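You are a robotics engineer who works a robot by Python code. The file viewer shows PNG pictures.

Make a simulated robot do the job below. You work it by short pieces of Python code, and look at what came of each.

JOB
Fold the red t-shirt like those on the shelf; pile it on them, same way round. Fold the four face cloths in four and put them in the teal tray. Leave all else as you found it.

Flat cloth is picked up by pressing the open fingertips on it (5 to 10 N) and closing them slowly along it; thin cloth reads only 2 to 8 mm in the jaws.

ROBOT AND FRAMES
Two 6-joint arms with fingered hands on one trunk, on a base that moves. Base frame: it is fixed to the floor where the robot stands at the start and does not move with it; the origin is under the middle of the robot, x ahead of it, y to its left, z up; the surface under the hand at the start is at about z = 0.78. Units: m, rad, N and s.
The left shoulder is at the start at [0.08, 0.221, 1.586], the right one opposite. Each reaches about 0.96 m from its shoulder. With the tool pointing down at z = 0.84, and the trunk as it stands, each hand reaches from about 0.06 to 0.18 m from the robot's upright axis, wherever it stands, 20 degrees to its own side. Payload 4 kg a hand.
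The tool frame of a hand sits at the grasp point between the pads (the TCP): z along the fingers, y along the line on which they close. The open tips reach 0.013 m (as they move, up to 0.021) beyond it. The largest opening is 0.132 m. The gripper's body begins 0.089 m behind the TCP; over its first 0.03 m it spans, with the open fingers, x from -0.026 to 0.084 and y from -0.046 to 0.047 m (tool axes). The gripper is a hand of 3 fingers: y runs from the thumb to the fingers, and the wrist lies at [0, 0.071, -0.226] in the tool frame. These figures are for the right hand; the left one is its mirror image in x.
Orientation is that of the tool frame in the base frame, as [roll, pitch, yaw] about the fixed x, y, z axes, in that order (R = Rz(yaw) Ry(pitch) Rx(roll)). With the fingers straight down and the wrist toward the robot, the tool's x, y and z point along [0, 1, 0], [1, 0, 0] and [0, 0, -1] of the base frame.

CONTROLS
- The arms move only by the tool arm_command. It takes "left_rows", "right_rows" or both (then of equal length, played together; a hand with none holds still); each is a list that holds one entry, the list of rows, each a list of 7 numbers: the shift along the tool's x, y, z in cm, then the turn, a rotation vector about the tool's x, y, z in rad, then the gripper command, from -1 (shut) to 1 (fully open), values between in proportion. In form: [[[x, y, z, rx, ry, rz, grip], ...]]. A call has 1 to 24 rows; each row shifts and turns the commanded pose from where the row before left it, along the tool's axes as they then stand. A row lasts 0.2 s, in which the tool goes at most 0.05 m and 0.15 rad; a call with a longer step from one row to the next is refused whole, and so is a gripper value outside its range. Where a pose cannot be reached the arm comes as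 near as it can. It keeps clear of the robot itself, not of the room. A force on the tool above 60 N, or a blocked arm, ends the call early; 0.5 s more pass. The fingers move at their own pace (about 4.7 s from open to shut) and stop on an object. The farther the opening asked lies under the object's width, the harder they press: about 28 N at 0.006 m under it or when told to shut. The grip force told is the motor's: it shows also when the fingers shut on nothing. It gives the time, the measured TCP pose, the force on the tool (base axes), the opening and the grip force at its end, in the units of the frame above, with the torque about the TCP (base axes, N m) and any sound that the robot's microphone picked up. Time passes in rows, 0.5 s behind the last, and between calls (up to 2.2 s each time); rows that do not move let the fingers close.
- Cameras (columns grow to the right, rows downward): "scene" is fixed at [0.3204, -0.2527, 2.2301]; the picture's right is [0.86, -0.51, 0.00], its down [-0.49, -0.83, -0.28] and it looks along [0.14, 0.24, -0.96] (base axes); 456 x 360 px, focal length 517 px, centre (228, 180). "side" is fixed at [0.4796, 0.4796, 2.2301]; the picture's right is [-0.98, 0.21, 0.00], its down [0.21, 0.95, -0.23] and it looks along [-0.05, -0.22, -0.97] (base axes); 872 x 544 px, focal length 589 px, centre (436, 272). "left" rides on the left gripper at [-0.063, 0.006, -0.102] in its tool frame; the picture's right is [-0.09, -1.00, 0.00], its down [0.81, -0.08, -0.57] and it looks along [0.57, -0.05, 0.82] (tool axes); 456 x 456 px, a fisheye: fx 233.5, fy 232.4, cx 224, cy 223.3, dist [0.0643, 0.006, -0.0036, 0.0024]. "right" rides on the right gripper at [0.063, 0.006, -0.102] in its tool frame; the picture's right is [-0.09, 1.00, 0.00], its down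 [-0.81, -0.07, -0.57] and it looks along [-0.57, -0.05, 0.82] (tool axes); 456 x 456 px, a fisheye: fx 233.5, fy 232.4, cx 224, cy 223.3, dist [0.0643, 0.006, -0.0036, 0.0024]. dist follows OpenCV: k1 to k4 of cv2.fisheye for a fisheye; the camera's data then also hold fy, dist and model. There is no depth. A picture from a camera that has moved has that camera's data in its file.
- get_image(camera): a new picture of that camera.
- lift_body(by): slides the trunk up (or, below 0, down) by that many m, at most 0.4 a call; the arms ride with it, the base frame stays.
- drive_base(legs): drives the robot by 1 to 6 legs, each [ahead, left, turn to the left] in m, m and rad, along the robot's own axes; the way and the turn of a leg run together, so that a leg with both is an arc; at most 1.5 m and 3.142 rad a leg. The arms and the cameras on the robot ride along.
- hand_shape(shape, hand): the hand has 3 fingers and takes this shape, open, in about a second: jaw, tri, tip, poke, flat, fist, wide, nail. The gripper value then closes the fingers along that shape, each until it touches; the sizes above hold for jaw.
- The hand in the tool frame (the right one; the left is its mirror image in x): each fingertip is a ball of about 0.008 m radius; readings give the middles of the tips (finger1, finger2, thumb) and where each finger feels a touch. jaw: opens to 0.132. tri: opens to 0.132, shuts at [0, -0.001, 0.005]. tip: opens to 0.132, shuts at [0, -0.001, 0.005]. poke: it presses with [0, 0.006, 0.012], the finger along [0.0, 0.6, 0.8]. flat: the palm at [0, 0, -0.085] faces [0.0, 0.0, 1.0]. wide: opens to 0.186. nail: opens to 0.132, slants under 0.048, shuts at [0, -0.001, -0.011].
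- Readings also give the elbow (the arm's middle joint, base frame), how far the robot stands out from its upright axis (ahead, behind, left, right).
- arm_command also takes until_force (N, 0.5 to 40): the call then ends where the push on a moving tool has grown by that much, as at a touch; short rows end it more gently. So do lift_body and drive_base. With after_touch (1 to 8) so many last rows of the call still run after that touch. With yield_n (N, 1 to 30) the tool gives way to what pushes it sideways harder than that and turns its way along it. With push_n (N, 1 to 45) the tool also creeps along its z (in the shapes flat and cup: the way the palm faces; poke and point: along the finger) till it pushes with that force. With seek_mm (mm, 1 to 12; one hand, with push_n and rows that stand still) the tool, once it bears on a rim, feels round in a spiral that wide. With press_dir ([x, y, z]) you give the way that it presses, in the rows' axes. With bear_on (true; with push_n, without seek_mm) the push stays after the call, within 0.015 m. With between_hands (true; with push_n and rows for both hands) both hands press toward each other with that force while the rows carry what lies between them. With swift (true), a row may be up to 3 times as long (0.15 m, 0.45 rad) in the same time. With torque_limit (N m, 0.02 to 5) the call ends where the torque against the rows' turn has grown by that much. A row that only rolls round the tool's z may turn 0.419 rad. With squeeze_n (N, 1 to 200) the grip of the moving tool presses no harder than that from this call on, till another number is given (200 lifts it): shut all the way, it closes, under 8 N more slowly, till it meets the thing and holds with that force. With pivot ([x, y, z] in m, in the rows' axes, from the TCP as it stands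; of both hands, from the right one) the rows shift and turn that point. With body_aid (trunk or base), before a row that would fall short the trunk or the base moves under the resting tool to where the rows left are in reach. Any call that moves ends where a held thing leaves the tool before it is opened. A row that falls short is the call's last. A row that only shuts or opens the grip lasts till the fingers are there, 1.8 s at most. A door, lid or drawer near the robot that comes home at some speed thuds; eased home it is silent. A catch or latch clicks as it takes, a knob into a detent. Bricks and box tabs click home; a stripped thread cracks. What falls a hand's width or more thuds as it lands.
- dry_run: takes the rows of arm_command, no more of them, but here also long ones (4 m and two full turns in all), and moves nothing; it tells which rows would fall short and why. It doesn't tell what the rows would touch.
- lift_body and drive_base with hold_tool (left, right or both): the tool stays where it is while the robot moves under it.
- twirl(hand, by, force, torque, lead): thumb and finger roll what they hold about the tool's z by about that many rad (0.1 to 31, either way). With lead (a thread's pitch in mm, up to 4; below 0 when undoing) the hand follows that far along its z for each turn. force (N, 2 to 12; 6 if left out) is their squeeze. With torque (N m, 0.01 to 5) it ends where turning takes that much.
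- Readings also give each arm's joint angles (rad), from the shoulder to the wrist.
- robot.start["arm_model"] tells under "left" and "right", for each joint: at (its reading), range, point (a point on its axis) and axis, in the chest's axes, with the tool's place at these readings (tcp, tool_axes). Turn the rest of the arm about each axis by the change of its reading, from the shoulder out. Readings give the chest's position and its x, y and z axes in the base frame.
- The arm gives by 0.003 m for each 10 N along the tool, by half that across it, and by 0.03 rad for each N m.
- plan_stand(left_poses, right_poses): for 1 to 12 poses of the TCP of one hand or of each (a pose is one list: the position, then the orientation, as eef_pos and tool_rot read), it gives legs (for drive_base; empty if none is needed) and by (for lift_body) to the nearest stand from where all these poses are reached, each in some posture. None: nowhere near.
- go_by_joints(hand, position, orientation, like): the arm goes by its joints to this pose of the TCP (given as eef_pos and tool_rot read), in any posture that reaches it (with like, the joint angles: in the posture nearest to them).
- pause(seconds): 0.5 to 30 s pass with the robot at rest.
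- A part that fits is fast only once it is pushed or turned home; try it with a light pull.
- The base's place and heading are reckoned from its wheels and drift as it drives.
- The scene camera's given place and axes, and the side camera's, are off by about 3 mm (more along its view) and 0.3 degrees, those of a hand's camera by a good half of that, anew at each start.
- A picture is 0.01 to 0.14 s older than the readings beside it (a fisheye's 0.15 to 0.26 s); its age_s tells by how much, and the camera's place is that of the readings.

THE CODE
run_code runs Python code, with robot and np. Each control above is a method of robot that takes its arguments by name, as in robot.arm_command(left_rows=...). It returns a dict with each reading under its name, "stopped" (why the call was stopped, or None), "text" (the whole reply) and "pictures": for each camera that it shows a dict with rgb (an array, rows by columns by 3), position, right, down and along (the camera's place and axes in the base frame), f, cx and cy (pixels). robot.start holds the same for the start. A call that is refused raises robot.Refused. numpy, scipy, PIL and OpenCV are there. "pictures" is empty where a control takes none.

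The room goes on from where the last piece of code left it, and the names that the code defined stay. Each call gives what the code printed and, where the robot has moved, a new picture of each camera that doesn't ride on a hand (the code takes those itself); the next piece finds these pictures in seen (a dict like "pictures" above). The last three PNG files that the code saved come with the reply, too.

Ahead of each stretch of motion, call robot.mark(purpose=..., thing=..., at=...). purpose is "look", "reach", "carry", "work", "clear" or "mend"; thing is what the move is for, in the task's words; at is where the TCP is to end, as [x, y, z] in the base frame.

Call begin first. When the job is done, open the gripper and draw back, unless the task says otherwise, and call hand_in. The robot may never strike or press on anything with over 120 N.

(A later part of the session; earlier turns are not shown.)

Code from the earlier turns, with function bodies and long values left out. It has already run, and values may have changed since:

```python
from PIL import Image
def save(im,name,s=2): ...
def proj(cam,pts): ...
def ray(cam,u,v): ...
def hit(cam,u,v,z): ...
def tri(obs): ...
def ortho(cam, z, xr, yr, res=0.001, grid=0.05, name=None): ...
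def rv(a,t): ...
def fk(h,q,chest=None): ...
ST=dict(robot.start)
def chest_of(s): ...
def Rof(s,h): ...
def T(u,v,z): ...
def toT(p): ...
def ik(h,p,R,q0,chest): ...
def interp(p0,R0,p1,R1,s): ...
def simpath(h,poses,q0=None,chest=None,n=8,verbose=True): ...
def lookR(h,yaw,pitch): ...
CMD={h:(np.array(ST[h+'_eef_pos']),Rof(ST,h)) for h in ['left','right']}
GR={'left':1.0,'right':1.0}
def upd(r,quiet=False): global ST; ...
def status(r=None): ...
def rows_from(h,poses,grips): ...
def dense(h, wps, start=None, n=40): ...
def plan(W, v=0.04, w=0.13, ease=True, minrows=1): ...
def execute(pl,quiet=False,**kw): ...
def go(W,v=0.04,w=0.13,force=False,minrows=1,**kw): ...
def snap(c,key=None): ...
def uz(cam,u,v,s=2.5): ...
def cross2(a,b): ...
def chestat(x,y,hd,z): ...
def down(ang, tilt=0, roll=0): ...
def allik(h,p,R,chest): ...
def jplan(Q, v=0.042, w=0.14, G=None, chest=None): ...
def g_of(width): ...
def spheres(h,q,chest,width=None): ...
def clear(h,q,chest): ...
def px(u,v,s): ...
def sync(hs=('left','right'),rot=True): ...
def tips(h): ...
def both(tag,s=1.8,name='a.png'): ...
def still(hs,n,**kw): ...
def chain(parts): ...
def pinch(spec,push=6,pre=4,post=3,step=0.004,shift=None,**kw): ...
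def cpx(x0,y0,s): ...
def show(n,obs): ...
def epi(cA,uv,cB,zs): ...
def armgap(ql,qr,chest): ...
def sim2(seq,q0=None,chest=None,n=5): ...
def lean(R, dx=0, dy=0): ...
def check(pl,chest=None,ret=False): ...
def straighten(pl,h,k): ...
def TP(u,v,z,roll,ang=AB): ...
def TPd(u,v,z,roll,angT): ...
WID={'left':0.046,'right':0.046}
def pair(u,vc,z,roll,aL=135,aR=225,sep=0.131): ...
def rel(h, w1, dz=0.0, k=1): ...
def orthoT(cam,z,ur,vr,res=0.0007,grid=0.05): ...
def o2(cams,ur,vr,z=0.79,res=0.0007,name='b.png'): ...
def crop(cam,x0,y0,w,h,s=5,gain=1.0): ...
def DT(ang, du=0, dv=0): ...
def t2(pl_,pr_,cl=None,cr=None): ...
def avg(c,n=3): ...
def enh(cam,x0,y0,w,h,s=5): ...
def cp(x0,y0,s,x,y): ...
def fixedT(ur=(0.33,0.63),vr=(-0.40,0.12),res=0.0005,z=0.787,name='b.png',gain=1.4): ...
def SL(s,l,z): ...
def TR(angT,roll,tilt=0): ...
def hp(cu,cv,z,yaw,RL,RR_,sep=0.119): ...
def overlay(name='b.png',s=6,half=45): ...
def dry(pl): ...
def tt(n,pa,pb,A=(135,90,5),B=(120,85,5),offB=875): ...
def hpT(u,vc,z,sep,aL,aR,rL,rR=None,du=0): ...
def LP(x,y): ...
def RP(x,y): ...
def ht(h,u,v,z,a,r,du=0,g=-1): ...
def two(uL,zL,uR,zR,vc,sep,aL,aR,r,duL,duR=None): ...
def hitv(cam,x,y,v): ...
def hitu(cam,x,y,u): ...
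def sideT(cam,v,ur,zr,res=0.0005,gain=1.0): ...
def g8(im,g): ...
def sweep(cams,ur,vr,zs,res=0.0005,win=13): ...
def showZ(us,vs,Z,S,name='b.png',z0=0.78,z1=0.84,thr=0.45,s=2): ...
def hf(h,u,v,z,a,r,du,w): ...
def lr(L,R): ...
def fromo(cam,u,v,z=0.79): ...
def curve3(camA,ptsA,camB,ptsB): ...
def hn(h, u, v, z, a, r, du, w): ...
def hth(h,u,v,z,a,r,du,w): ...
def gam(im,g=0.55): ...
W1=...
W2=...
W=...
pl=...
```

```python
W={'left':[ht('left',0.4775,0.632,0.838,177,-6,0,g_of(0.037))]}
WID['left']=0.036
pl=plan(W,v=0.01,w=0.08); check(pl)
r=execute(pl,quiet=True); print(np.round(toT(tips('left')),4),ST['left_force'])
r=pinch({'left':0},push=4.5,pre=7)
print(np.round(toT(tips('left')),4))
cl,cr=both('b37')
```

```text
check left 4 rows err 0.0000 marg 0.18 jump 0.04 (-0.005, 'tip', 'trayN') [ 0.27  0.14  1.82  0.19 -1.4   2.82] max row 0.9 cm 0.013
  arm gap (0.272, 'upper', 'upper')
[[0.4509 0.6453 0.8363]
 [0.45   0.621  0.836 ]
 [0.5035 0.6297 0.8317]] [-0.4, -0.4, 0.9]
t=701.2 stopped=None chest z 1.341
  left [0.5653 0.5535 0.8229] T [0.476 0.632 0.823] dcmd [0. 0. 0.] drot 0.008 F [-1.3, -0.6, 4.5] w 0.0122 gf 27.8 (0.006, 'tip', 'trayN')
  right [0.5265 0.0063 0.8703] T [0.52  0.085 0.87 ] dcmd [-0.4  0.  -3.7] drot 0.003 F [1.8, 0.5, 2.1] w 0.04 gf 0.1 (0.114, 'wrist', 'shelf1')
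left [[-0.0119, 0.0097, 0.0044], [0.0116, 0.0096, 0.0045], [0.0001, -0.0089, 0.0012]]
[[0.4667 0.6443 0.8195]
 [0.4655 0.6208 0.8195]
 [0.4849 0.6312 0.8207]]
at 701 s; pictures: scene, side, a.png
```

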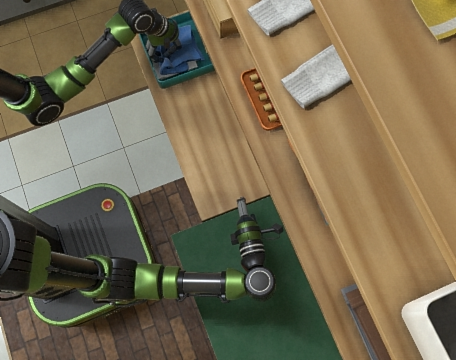

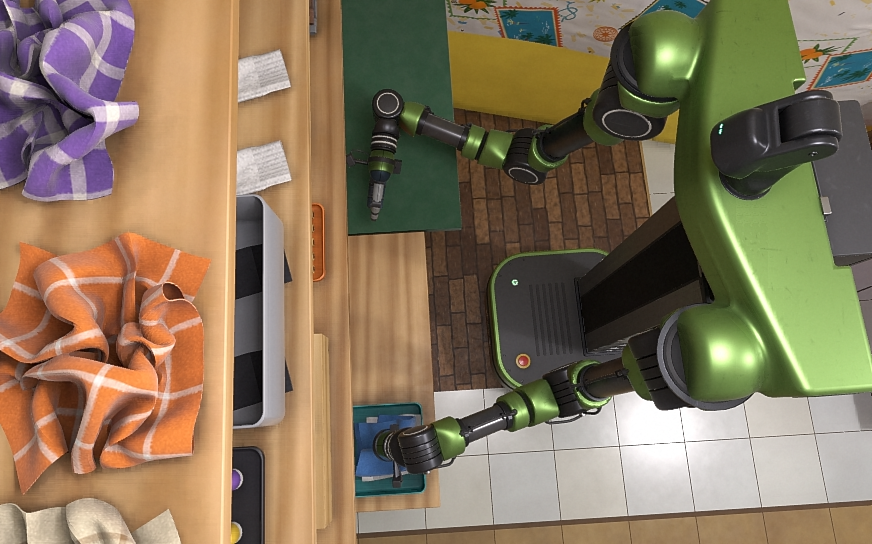

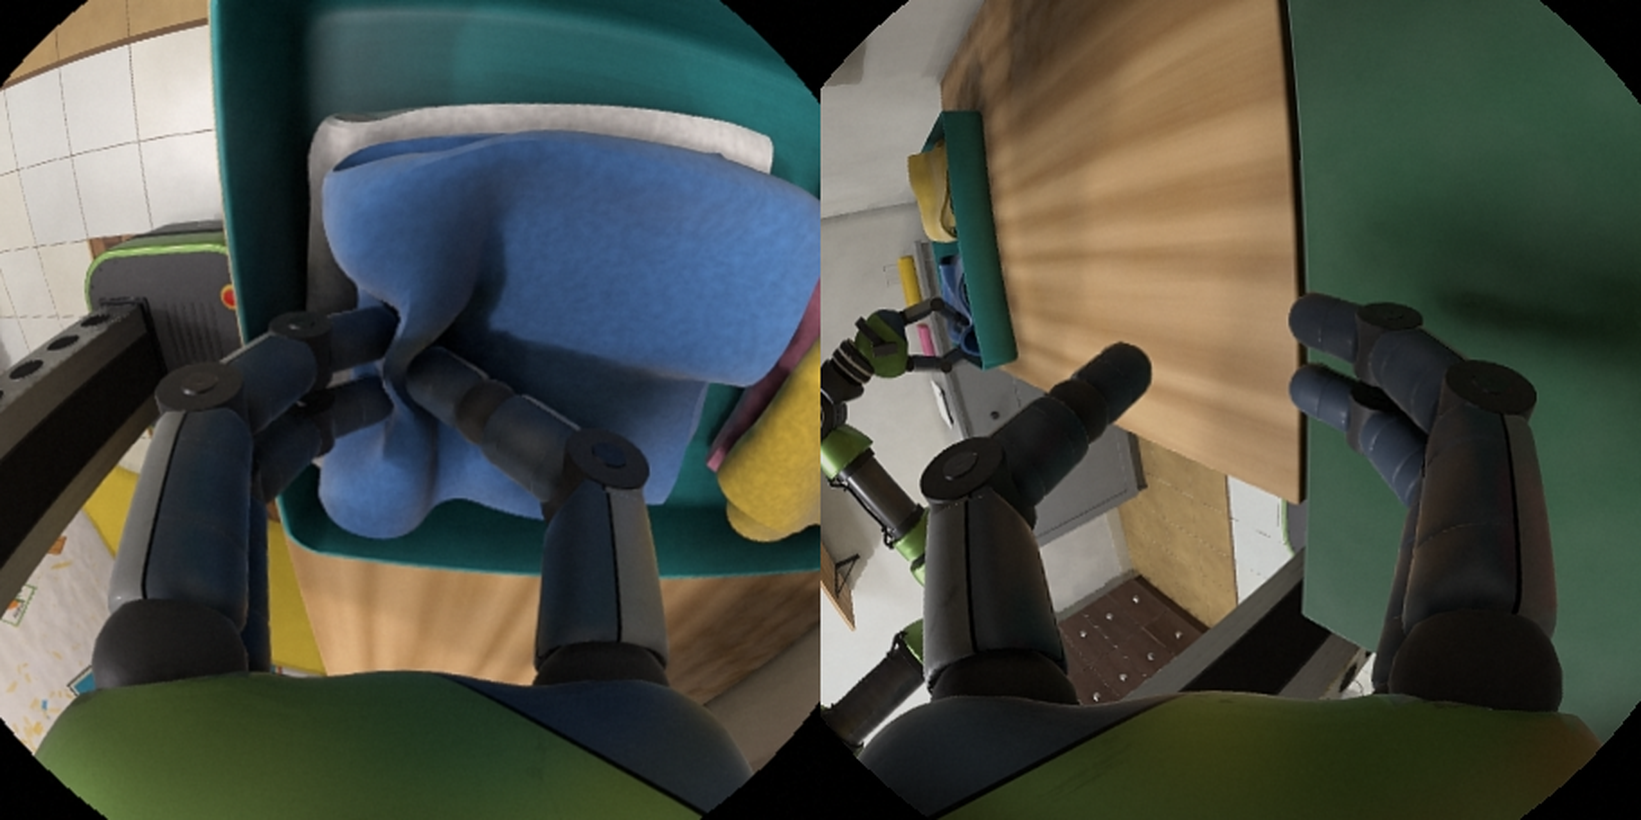

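```python
WID['left']=0.013
seq=[ht('left',0.484,0.634,0.86,177,4,0),ht('left',0.512,0.638,0.92,178,24,0),ht('left',0.548,0.641,0.972,180,40,0)]
robot.mark(purpose='mend',thing='blue face cloth',at=[float(x) for x in seq[-1][0]])
pl=plan({'left':seq},v=0.015,w=0.09); ok=check(pl)
if ok and dry(pl):
    r=execute(pl)
    cl,cr=both('b38'); ca=avg('right',8)
    Image.fromarray(np.hstack([gam(sideT(ca,0.585,(0.44,0.68),(0.79,1.0),0.0003),0.55),gam(sideT(ca,0.70,(0.44,0.68),(0.79,1.0),0.0003),0.55)])).save('c.png')
    fixedT((0.40,0.62),(0.48,0.78),res=0.0005,z=0.82,name='b.png',gain=1.3)
```

```text
check left 13 rows err 0.0000 marg 0.19 jump 0.06 (0.006, 'tip', 'trayN') [ 0.36 -0.03  2.11  0.54 -0.78  2.66] max row 1.4 cm 0.074
  arm gap (0.272, 'upper', 'upper')
dry: ['every row is in reach']
t=704.3 stopped=None chest z 1.341
  left [0.6381 0.5517 0.9704] T [0.548 0.641 0.97 ] dcmd [ 0.4 -0.1 -1.6] drot 0.010 F [-1.4, -3.7, -2.5] w 0.0112 gf 28.1 (0.071, 'palm', 'shelf1')
  right [0.5267 0.0065 0.8702] T [0.52  0.085 0.87 ] dcmd [-0.2  0.2 -3.8] drot 0.005 F [1.7, 0.5, 2.1] w 0.04 gf 0.1 (0.114, 'wrist', 'shelf1')
at 705 s; pictures: scene, side, a.png, c.png, b.png
```

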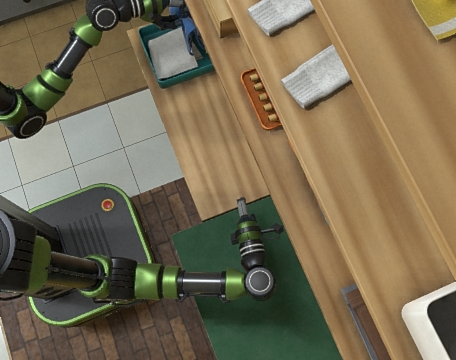

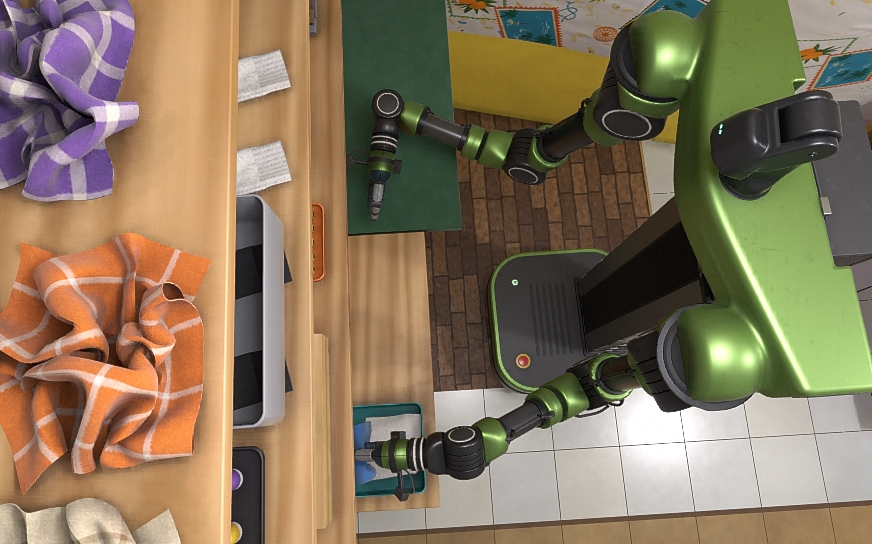

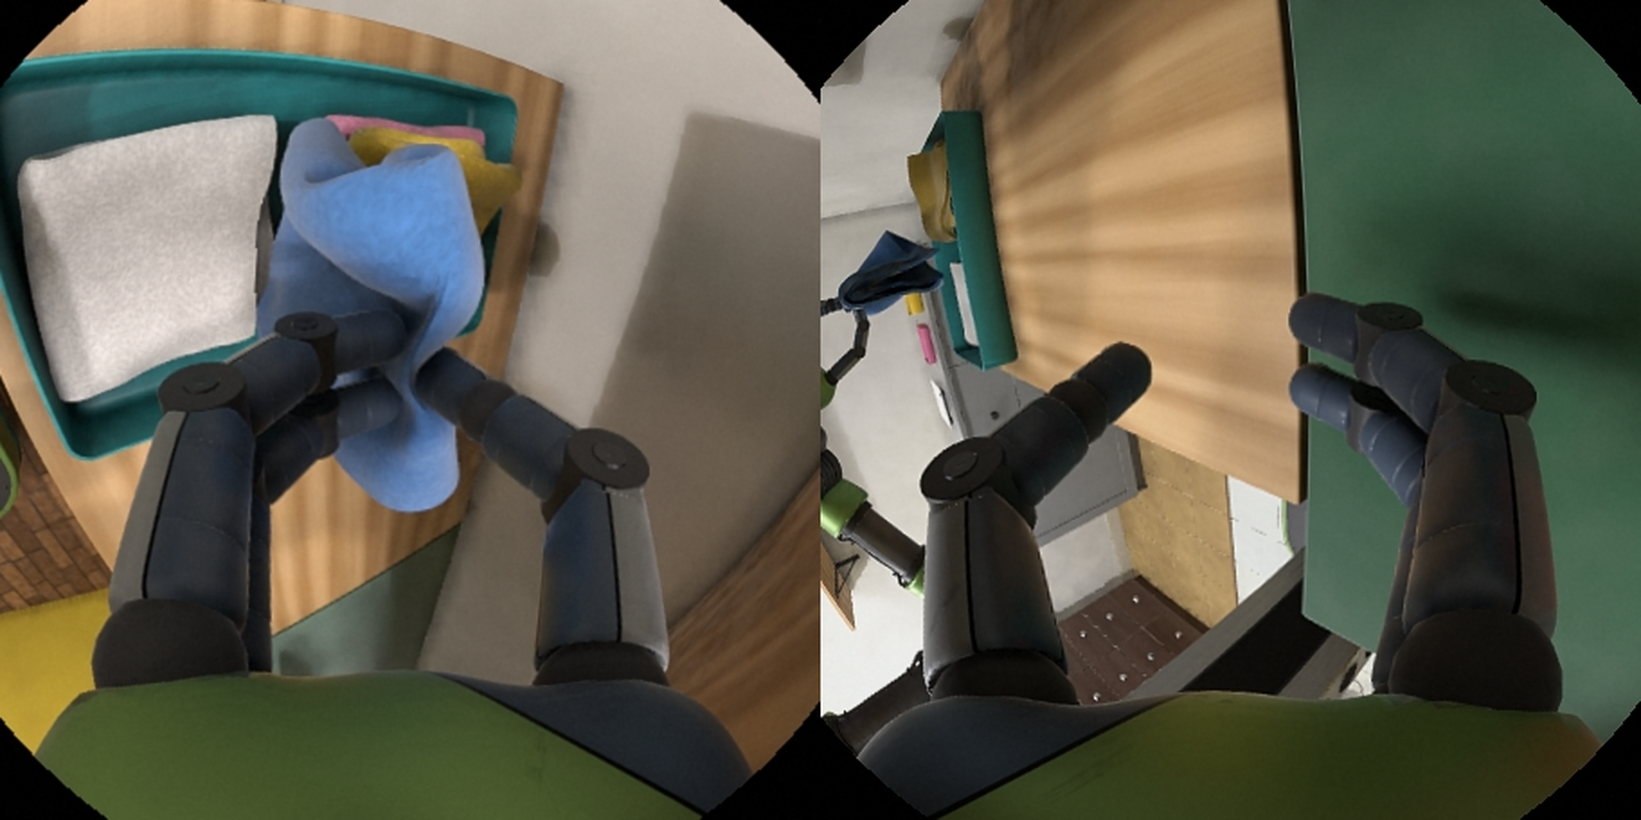

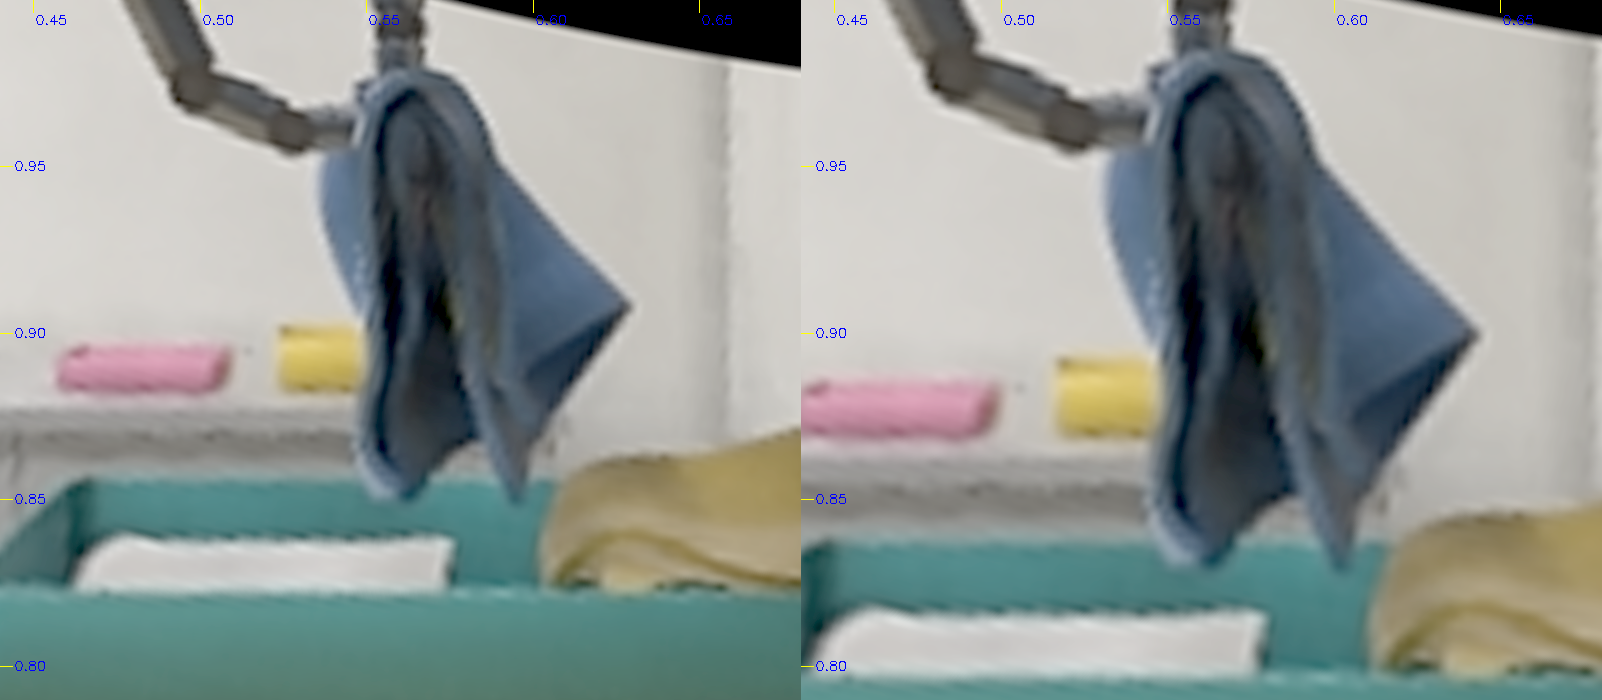

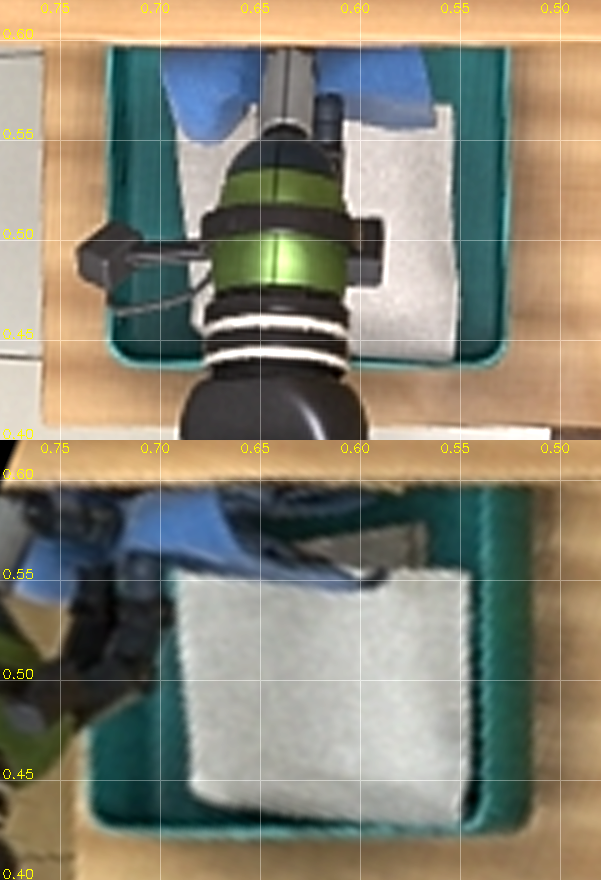

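```python
status()
print(toT(CMD['left'][0]) if isinstance(CMD['left'],(list,tuple)) else CMD['left'])
print(GR, WID)
```

```text
t=704.3 stopped=None chest z 1.341
  left [0.6381 0.5517 0.9704] T [0.548 0.641 0.97 ] dcmd [ 0.4 -0.1 -1.6] drot 0.010 F [-1.4, -3.7, -2.5] w 0.0112 gf 28.1 (0.071, 'palm', 'shelf1')
  right [0.5267 0.0065 0.8702] T [0.52  0.085 0.87 ] dcmd [-0.2  0.2 -3.8] drot 0.005 F [1.7, 0.5, 2.1] w 0.04 gf 0.1 (0.114, 'wrist', 'shelf1')
[0.548 0.641 0.972]
{'left': -1.0, 'right': -0.3939393939393939} {'left': 0.013, 'right': 0.04}
at 705 s; pictures: none, as the robot has not moved
```

```python
cr=avg('right',5); cl=avg('left',3)
im=sideT(cr,0.585,(0.40,0.72),(0.78,1.04),0.0005,1.5)
Image.fromarray(im).save('a.png')
Image.fromarray(np.clip(np.asarray(cl['rgb']).astype(float)*1.4,0,255).astype(np.uint8)).resize((912,912),Image.BICUBIC).save('c.png')
fixedT((0.40,0.72),(0.48,0.78),z=0.83,name='b.png')
```

```text
at 705 s; pictures: a.png, c.png, b.png
```

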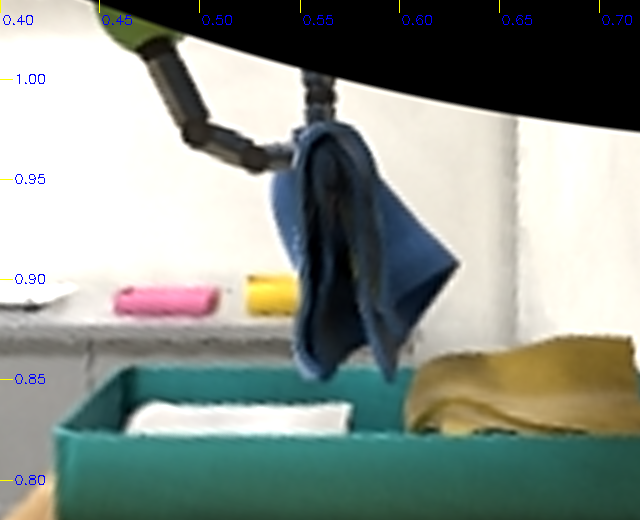

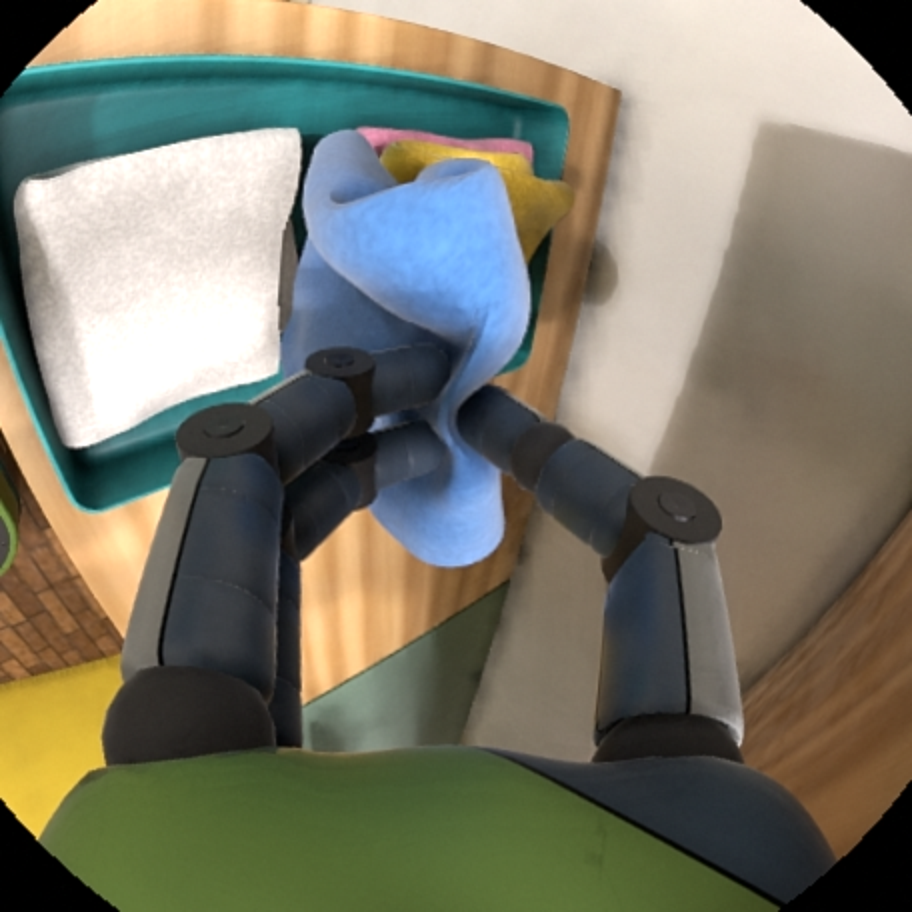

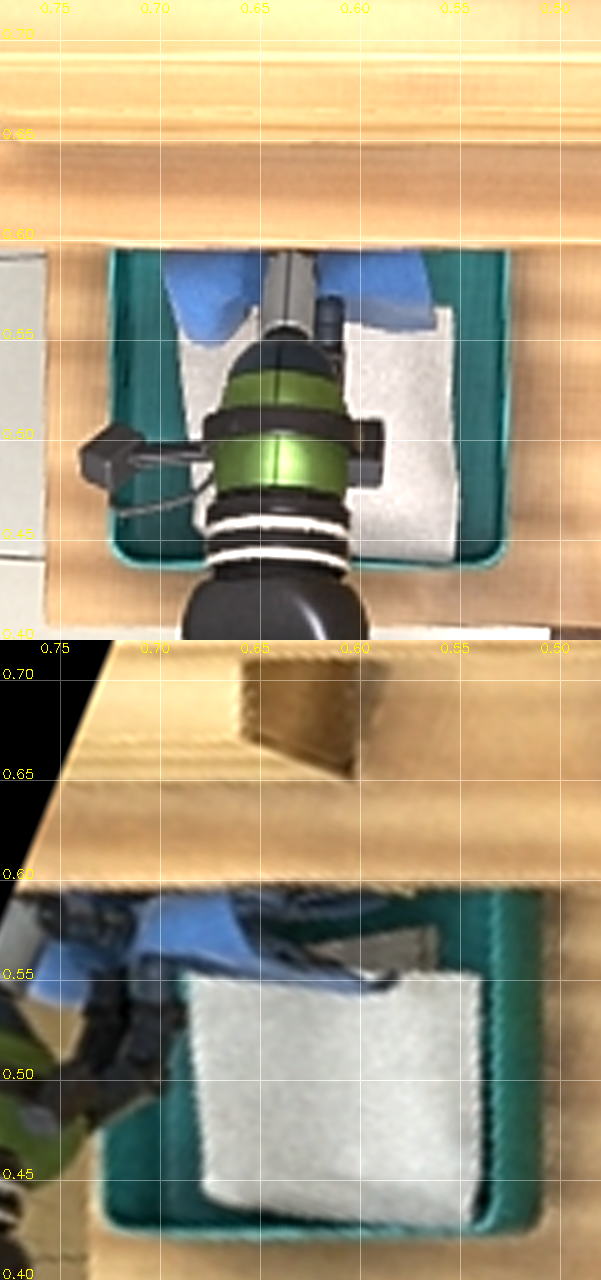

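```python
robot.mark(purpose='mend',thing='blue face cloth',at=list(map(float,T(0.478,0.643,0.860))))
W={'left':[ht('left',0.551,0.642,0.957,180,40,0),ht('left',0.564,0.643,0.947,180,40,0),ht('left',0.565,0.643,0.931,180,41,0)]}
pl=plan(W,v=0.008,w=0.05)
if check(pl): execute(pl)
cr=avg('right',5); cl=avg('left',3)
im=sideT(cr,0.585,(0.40,0.72),(0.78,1.04),0.0005,1.5)
Image.fromarray(im).save('a.png')
Image.fromarray(np.clip(np.asarray(cl['rgb']).astype(float)*1.2,0,255).astype(np.uint8)).resize((912,912),Image.BICUBIC).save('c.png')
```

```text
check left 7 rows err 0.0000 marg 0.35 jump 0.03 (0.072, 'palm', 'shelf1') [ 0.35 -0.03  1.97  0.63 -0.64  2.55] max row 0.8 cm 0.009
  arm gap (0.272, 'upper', 'upper')
t=706.6 stopped=None chest z 1.341
  left [0.6548 0.5514 0.9287] T [0.565 0.643 0.929] dcmd [ 0.   0.1 -2.3] drot 0.010 F [-0.8, -3.4, -1.5] w 0.0112 gf 28.6 (0.1, 'palm', 'shelf1')
  right [0.5266 0.0065 0.8703] T [0.52  0.085 0.87 ] dcmd [-0.3  0.2 -3.7] drot 0.005 F [1.9, 0.4, 1.8] w 0.04 gf 0.0 (0.114, 'wrist', 'shelf1')
at 707 s; pictures: scene, side, a.png, c.png
```

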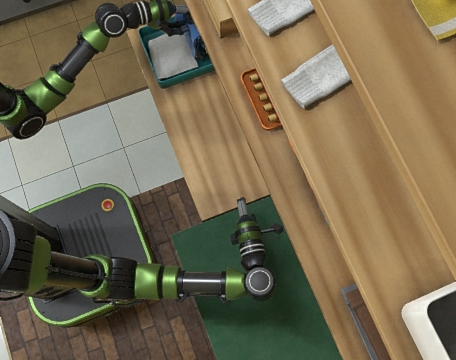

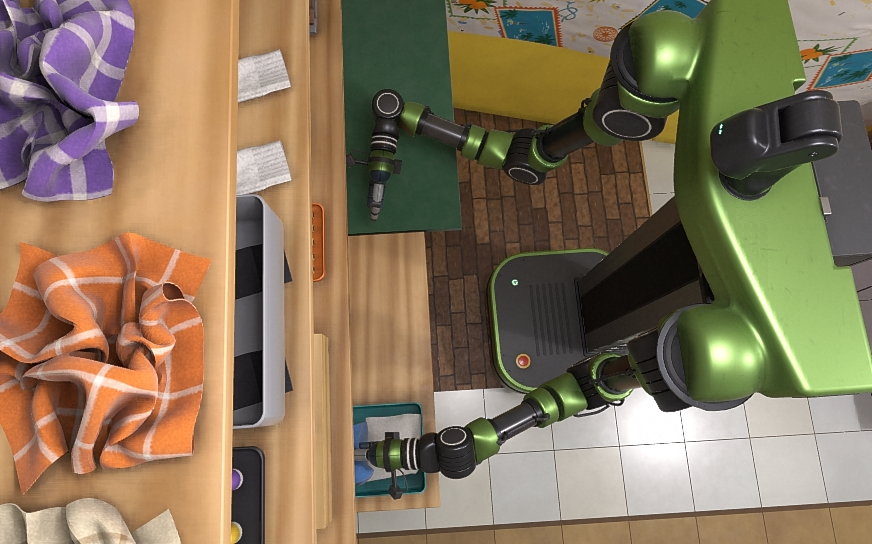

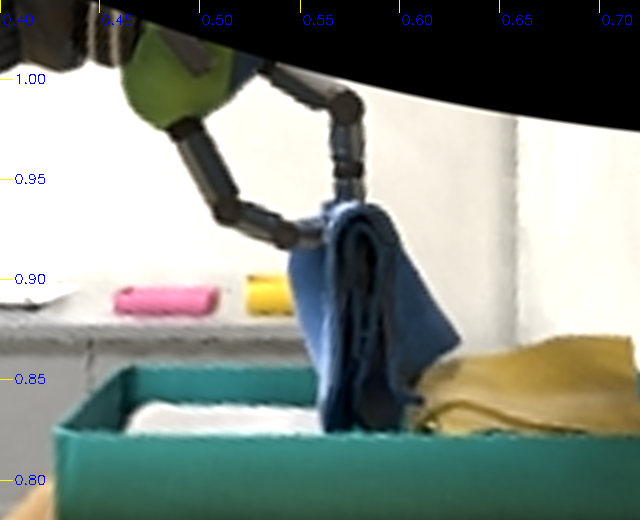

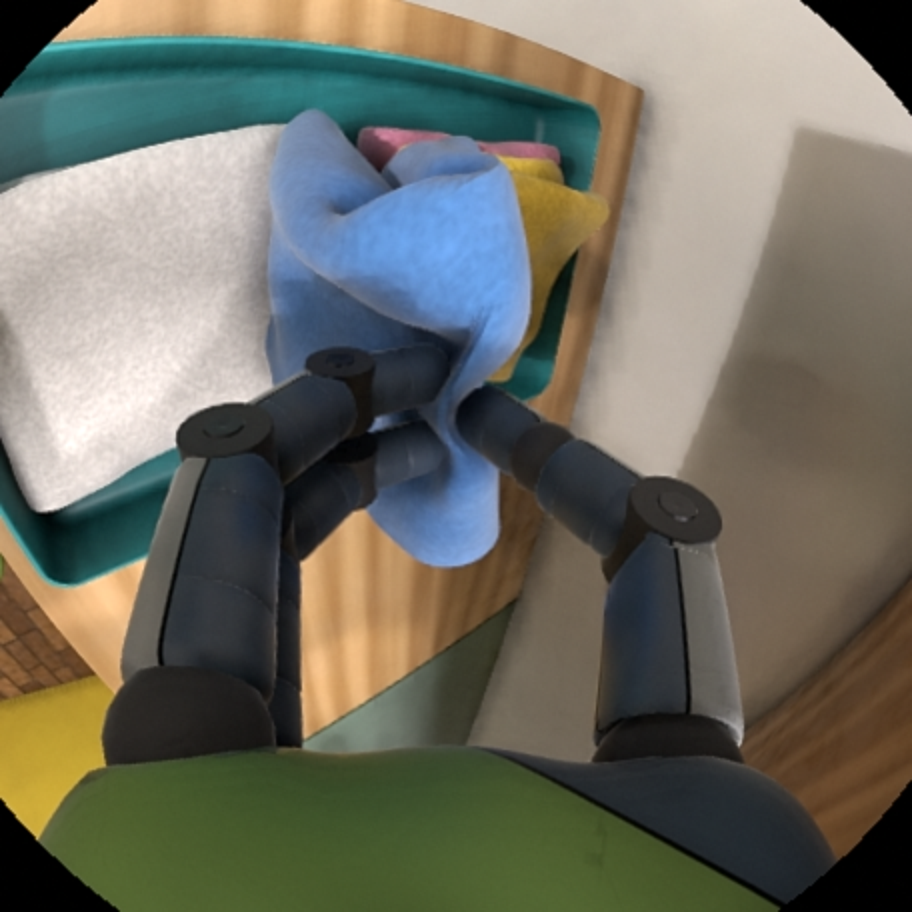

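```python
W={'left':[ht('left',0.556,0.643,0.920,180,42,0),ht('left',0.533,0.643,0.902,180,42,0),ht('left',0.510,0.643,0.886,180,43,0)]}
pl=plan(W,v=0.009,w=0.05)
if check(pl): execute(pl)
cr=avg('right',5); cl=avg('left',3)
im=sideT(cr,0.585,(0.40,0.72),(0.78,1.04),0.0005,1.5)
Image.fromarray(im).save('a.png')
Image.fromarray(np.clip(np.asarray(cl['rgb']).astype(float)*1.2,0,255).astype(np.uint8)).resize((912,912),Image.BICUBIC).save('c.png')
```

```text
check left 9 rows err 0.0000 marg 0.47 jump 0.05 (0.042, 'fing', 'trayN') [ 0.42 -0.2   1.99  0.93 -0.55  2.23] max row 0.9 cm 0.011
  arm gap (0.272, 'upper', 'upper')
t=708.7 stopped=None chest z 1.341
  left [0.6008 0.5594 0.8838] T [0.51  0.643 0.884] dcmd [ 0.4 -0.1 -2.2] drot 0.007 F [-1.0, -3.6, -1.9] w 0.0112 gf 28.1 (0.04, 'fing', 'trayN')
  right [0.5265 0.0064 0.8703] T [0.52  0.085 0.87 ] dcmd [-0.4  0.1 -3.7] drot 0.003 F [1.9, 0.8, 2.2] w 0.04 gf 0.0 (0.113, 'wrist', 'shelf1')
at 709 s; pictures: scene, side, a.png, c.png
```

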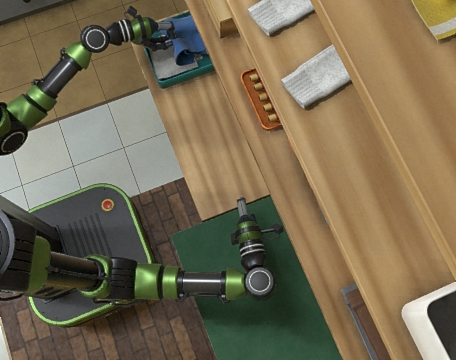

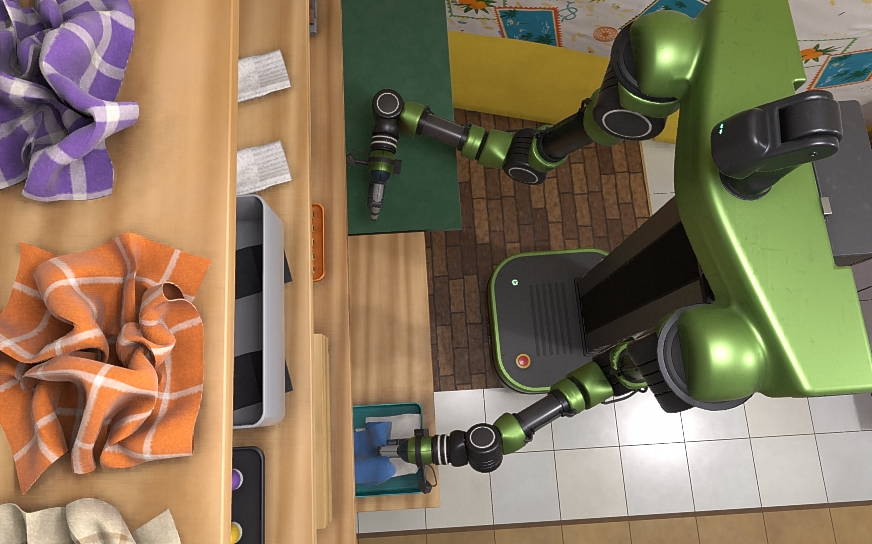

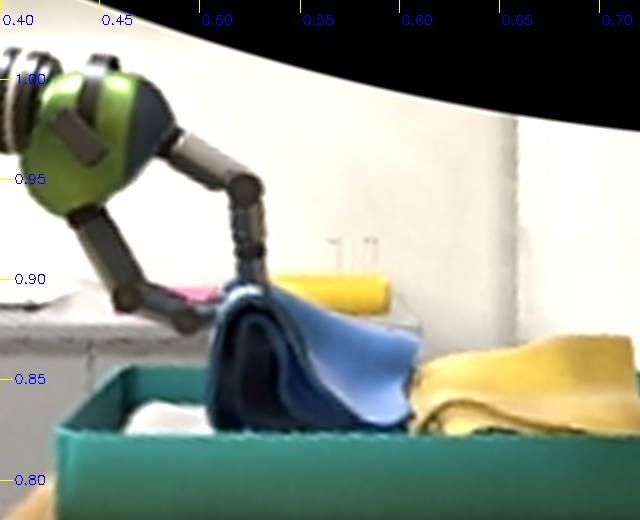

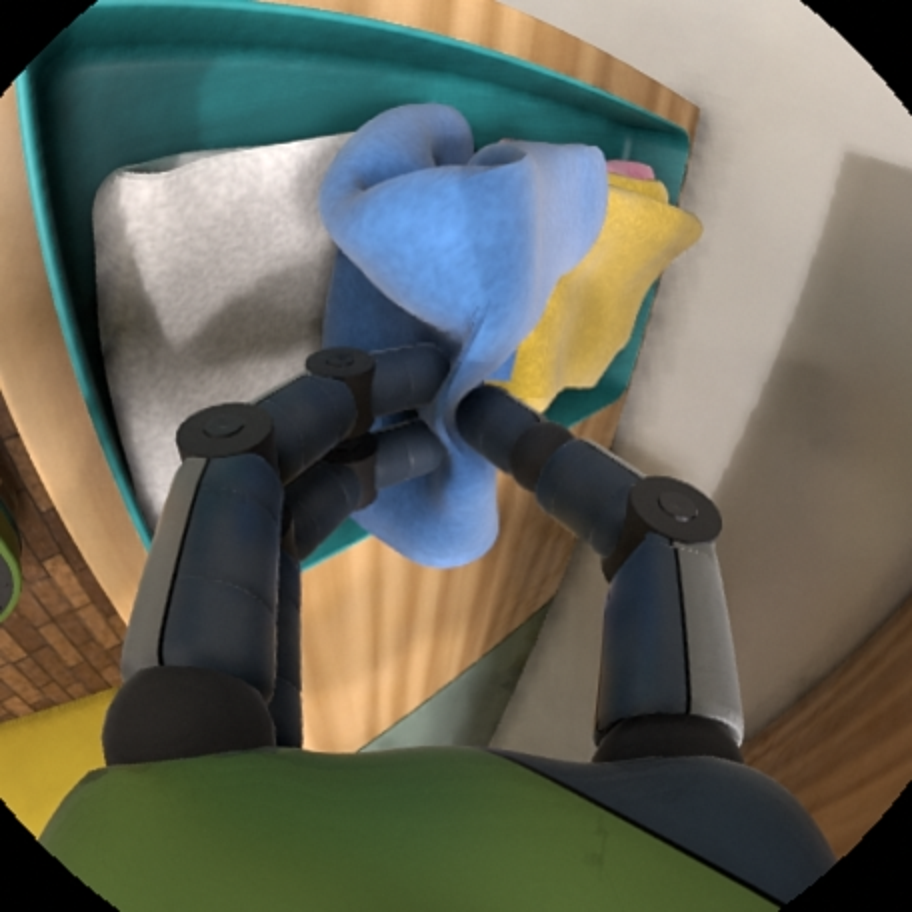

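```python
W={'left':[ht('left',0.492,0.643,0.872,180,43,0),ht('left',0.478,0.643,0.860,180,43,0)]}
pl=plan(W,v=0.009,w=0.05)
if check(pl): execute(pl)
cr=avg('right',5); cl=avg('left',3)
im=sideT(cr,0.585,(0.40,0.72),(0.78,1.04),0.0005,1.5)
Image.fromarray(im).save('a.png')
Image.fromarray(np.clip(np.asarray(cl['rgb']).astype(float)*1.2,0,255).astype(np.uint8)).resize((912,912),Image.BICUBIC).save('c.png')
fixedT((0.40,0.62),(0.48,0.78),z=0.83,name='b.png')
```

```text
check left 6 rows err 0.0000 marg 0.58 jump 0.04 (0.016, 'fing', 'trayN') [ 0.47 -0.28  1.98  1.1  -0.54  2.04] max row 0.8 cm 0.000
  arm gap (0.272, 'upper', 'upper')
t=710.3 stopped=None chest z 1.341
  left [0.5695 0.5642 0.8586] T [0.479 0.643 0.859] dcmd [ 0.7 -0.1 -1.4] drot 0.006 F [-0.7, -3.7, -1.9] w 0.0112 gf 27.5 (0.015, 'tip', 'trayN')
  right [0.5265 0.0064 0.8703] T [0.52  0.085 0.87 ] dcmd [-0.4  0.1 -3.7] drot 0.003 F [1.6, 0.5, 2.0] w 0.04 gf 0.1 (0.113, 'wrist', 'shelf1')
at 710 s; pictures: scene, side, a.png, c.png, b.png
```

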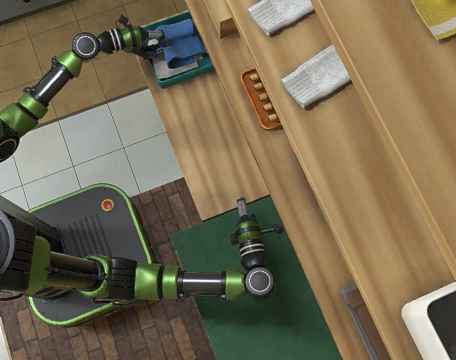

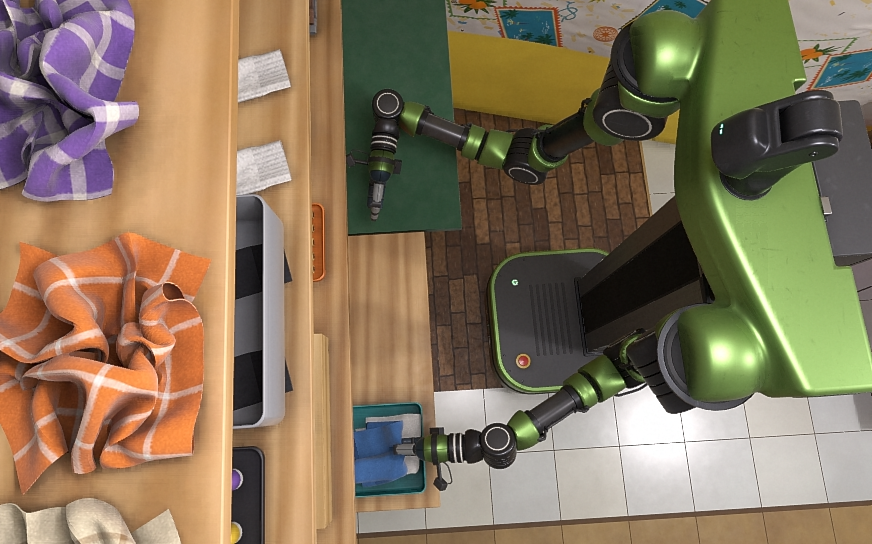

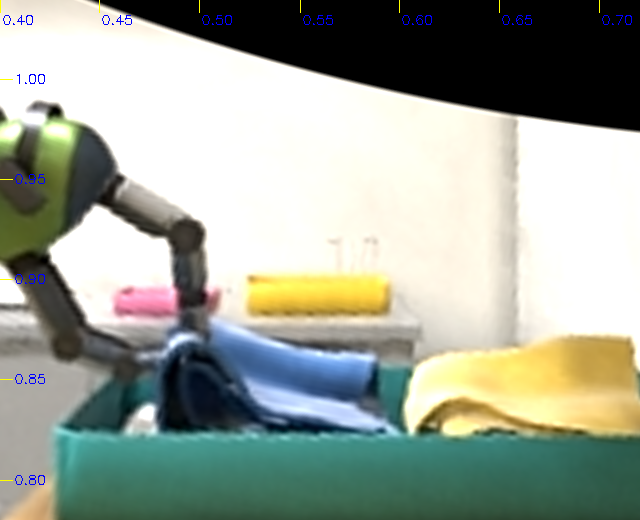

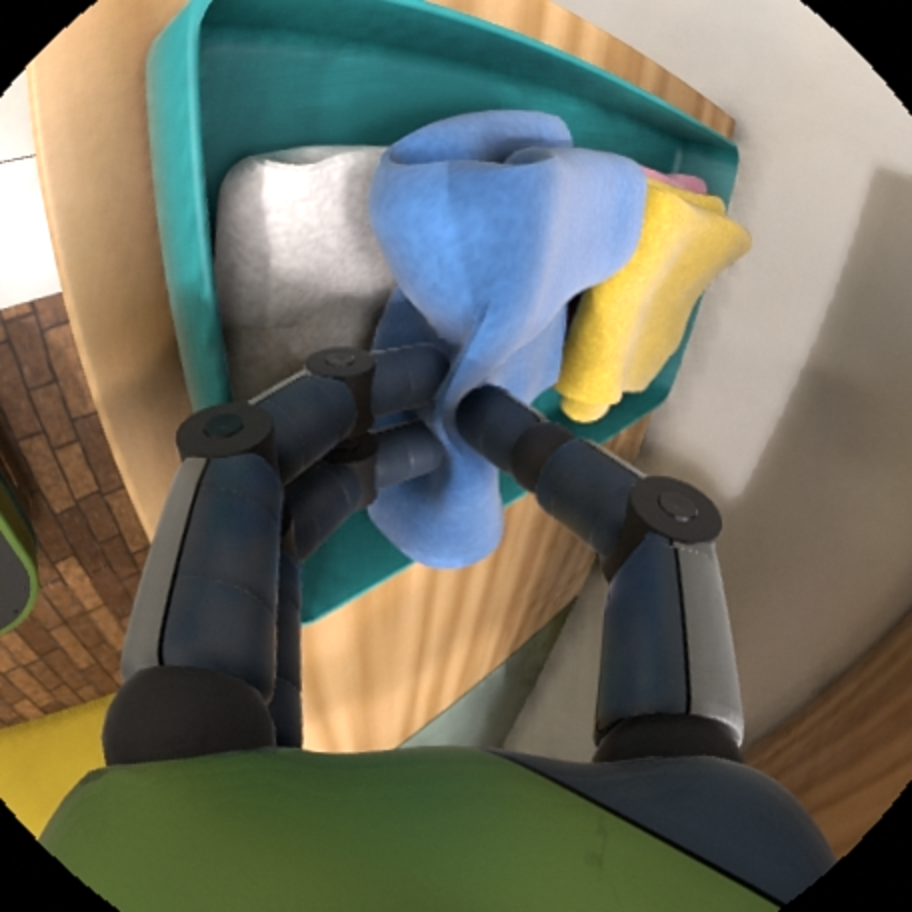

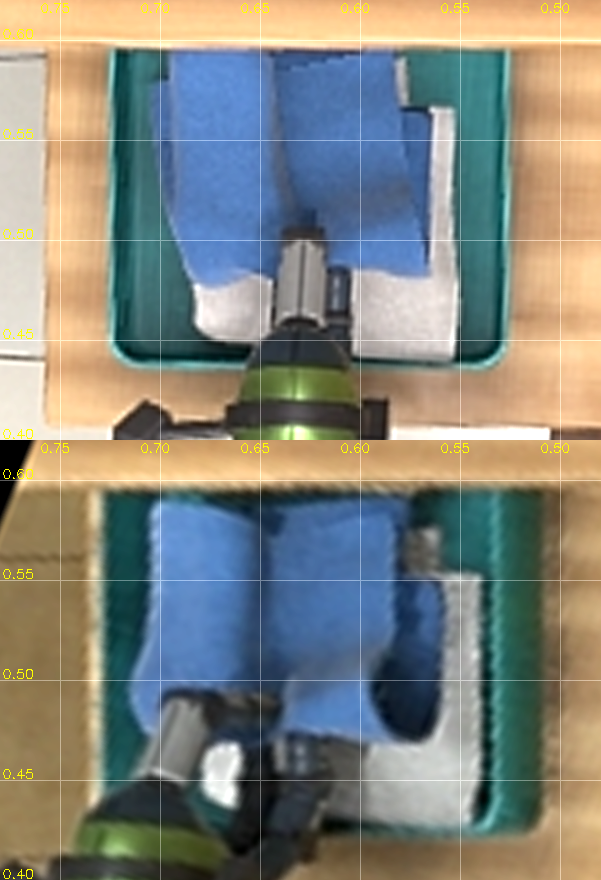

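```python
W={'left':[ht('left',0.464,0.641,0.860,180,44,0)]}
pl=plan(W,v=0.006,w=0.05)
if check(pl): execute(pl)
cr=avg('right',5); cl=avg('left',3)
im=sideT(cr,0.585,(0.40,0.72),(0.78,1.04),0.0005,1.5)
Image.fromarray(im).save('a.png')
Image.fromarray(np.clip(np.asarray(cl['rgb']).astype(float)*1.2,0,255).astype(np.uint8)).resize((912,912),Image.BICUBIC).save('c.png')
fixedT((0.40,0.62),(0.48,0.78),z=0.83,name='b.png')
```

```text
check left 4 rows err 0.0000 marg 0.56 jump 0.03 (0.005, 'tip', 'trayN') [ 0.49 -0.32  2.    1.18 -0.55  1.96] max row 0.5 cm 0.006
  arm gap (0.272, 'upper', 'upper')
t=711.4 stopped=None chest z 1.341
  left [0.5548 0.5642 0.8584] T [0.464 0.641 0.858] dcmd [ 0.2 -0.2 -1.6] drot 0.008 F [-0.5, -3.6, -2.5] w 0.0112 gf 28.2 (0.003, 'tip', 'trayN')
  right [0.5265 0.0063 0.8702] T [0.52  0.085 0.87 ] dcmd [-0.4  0.  -3.8] drot 0.003 F [1.7, 0.6, 1.8] w 0.04 gf 0.0 (0.114, 'wrist', 'shelf1')
at 711 s; pictures: scene, side, a.png, c.png, b.png
```

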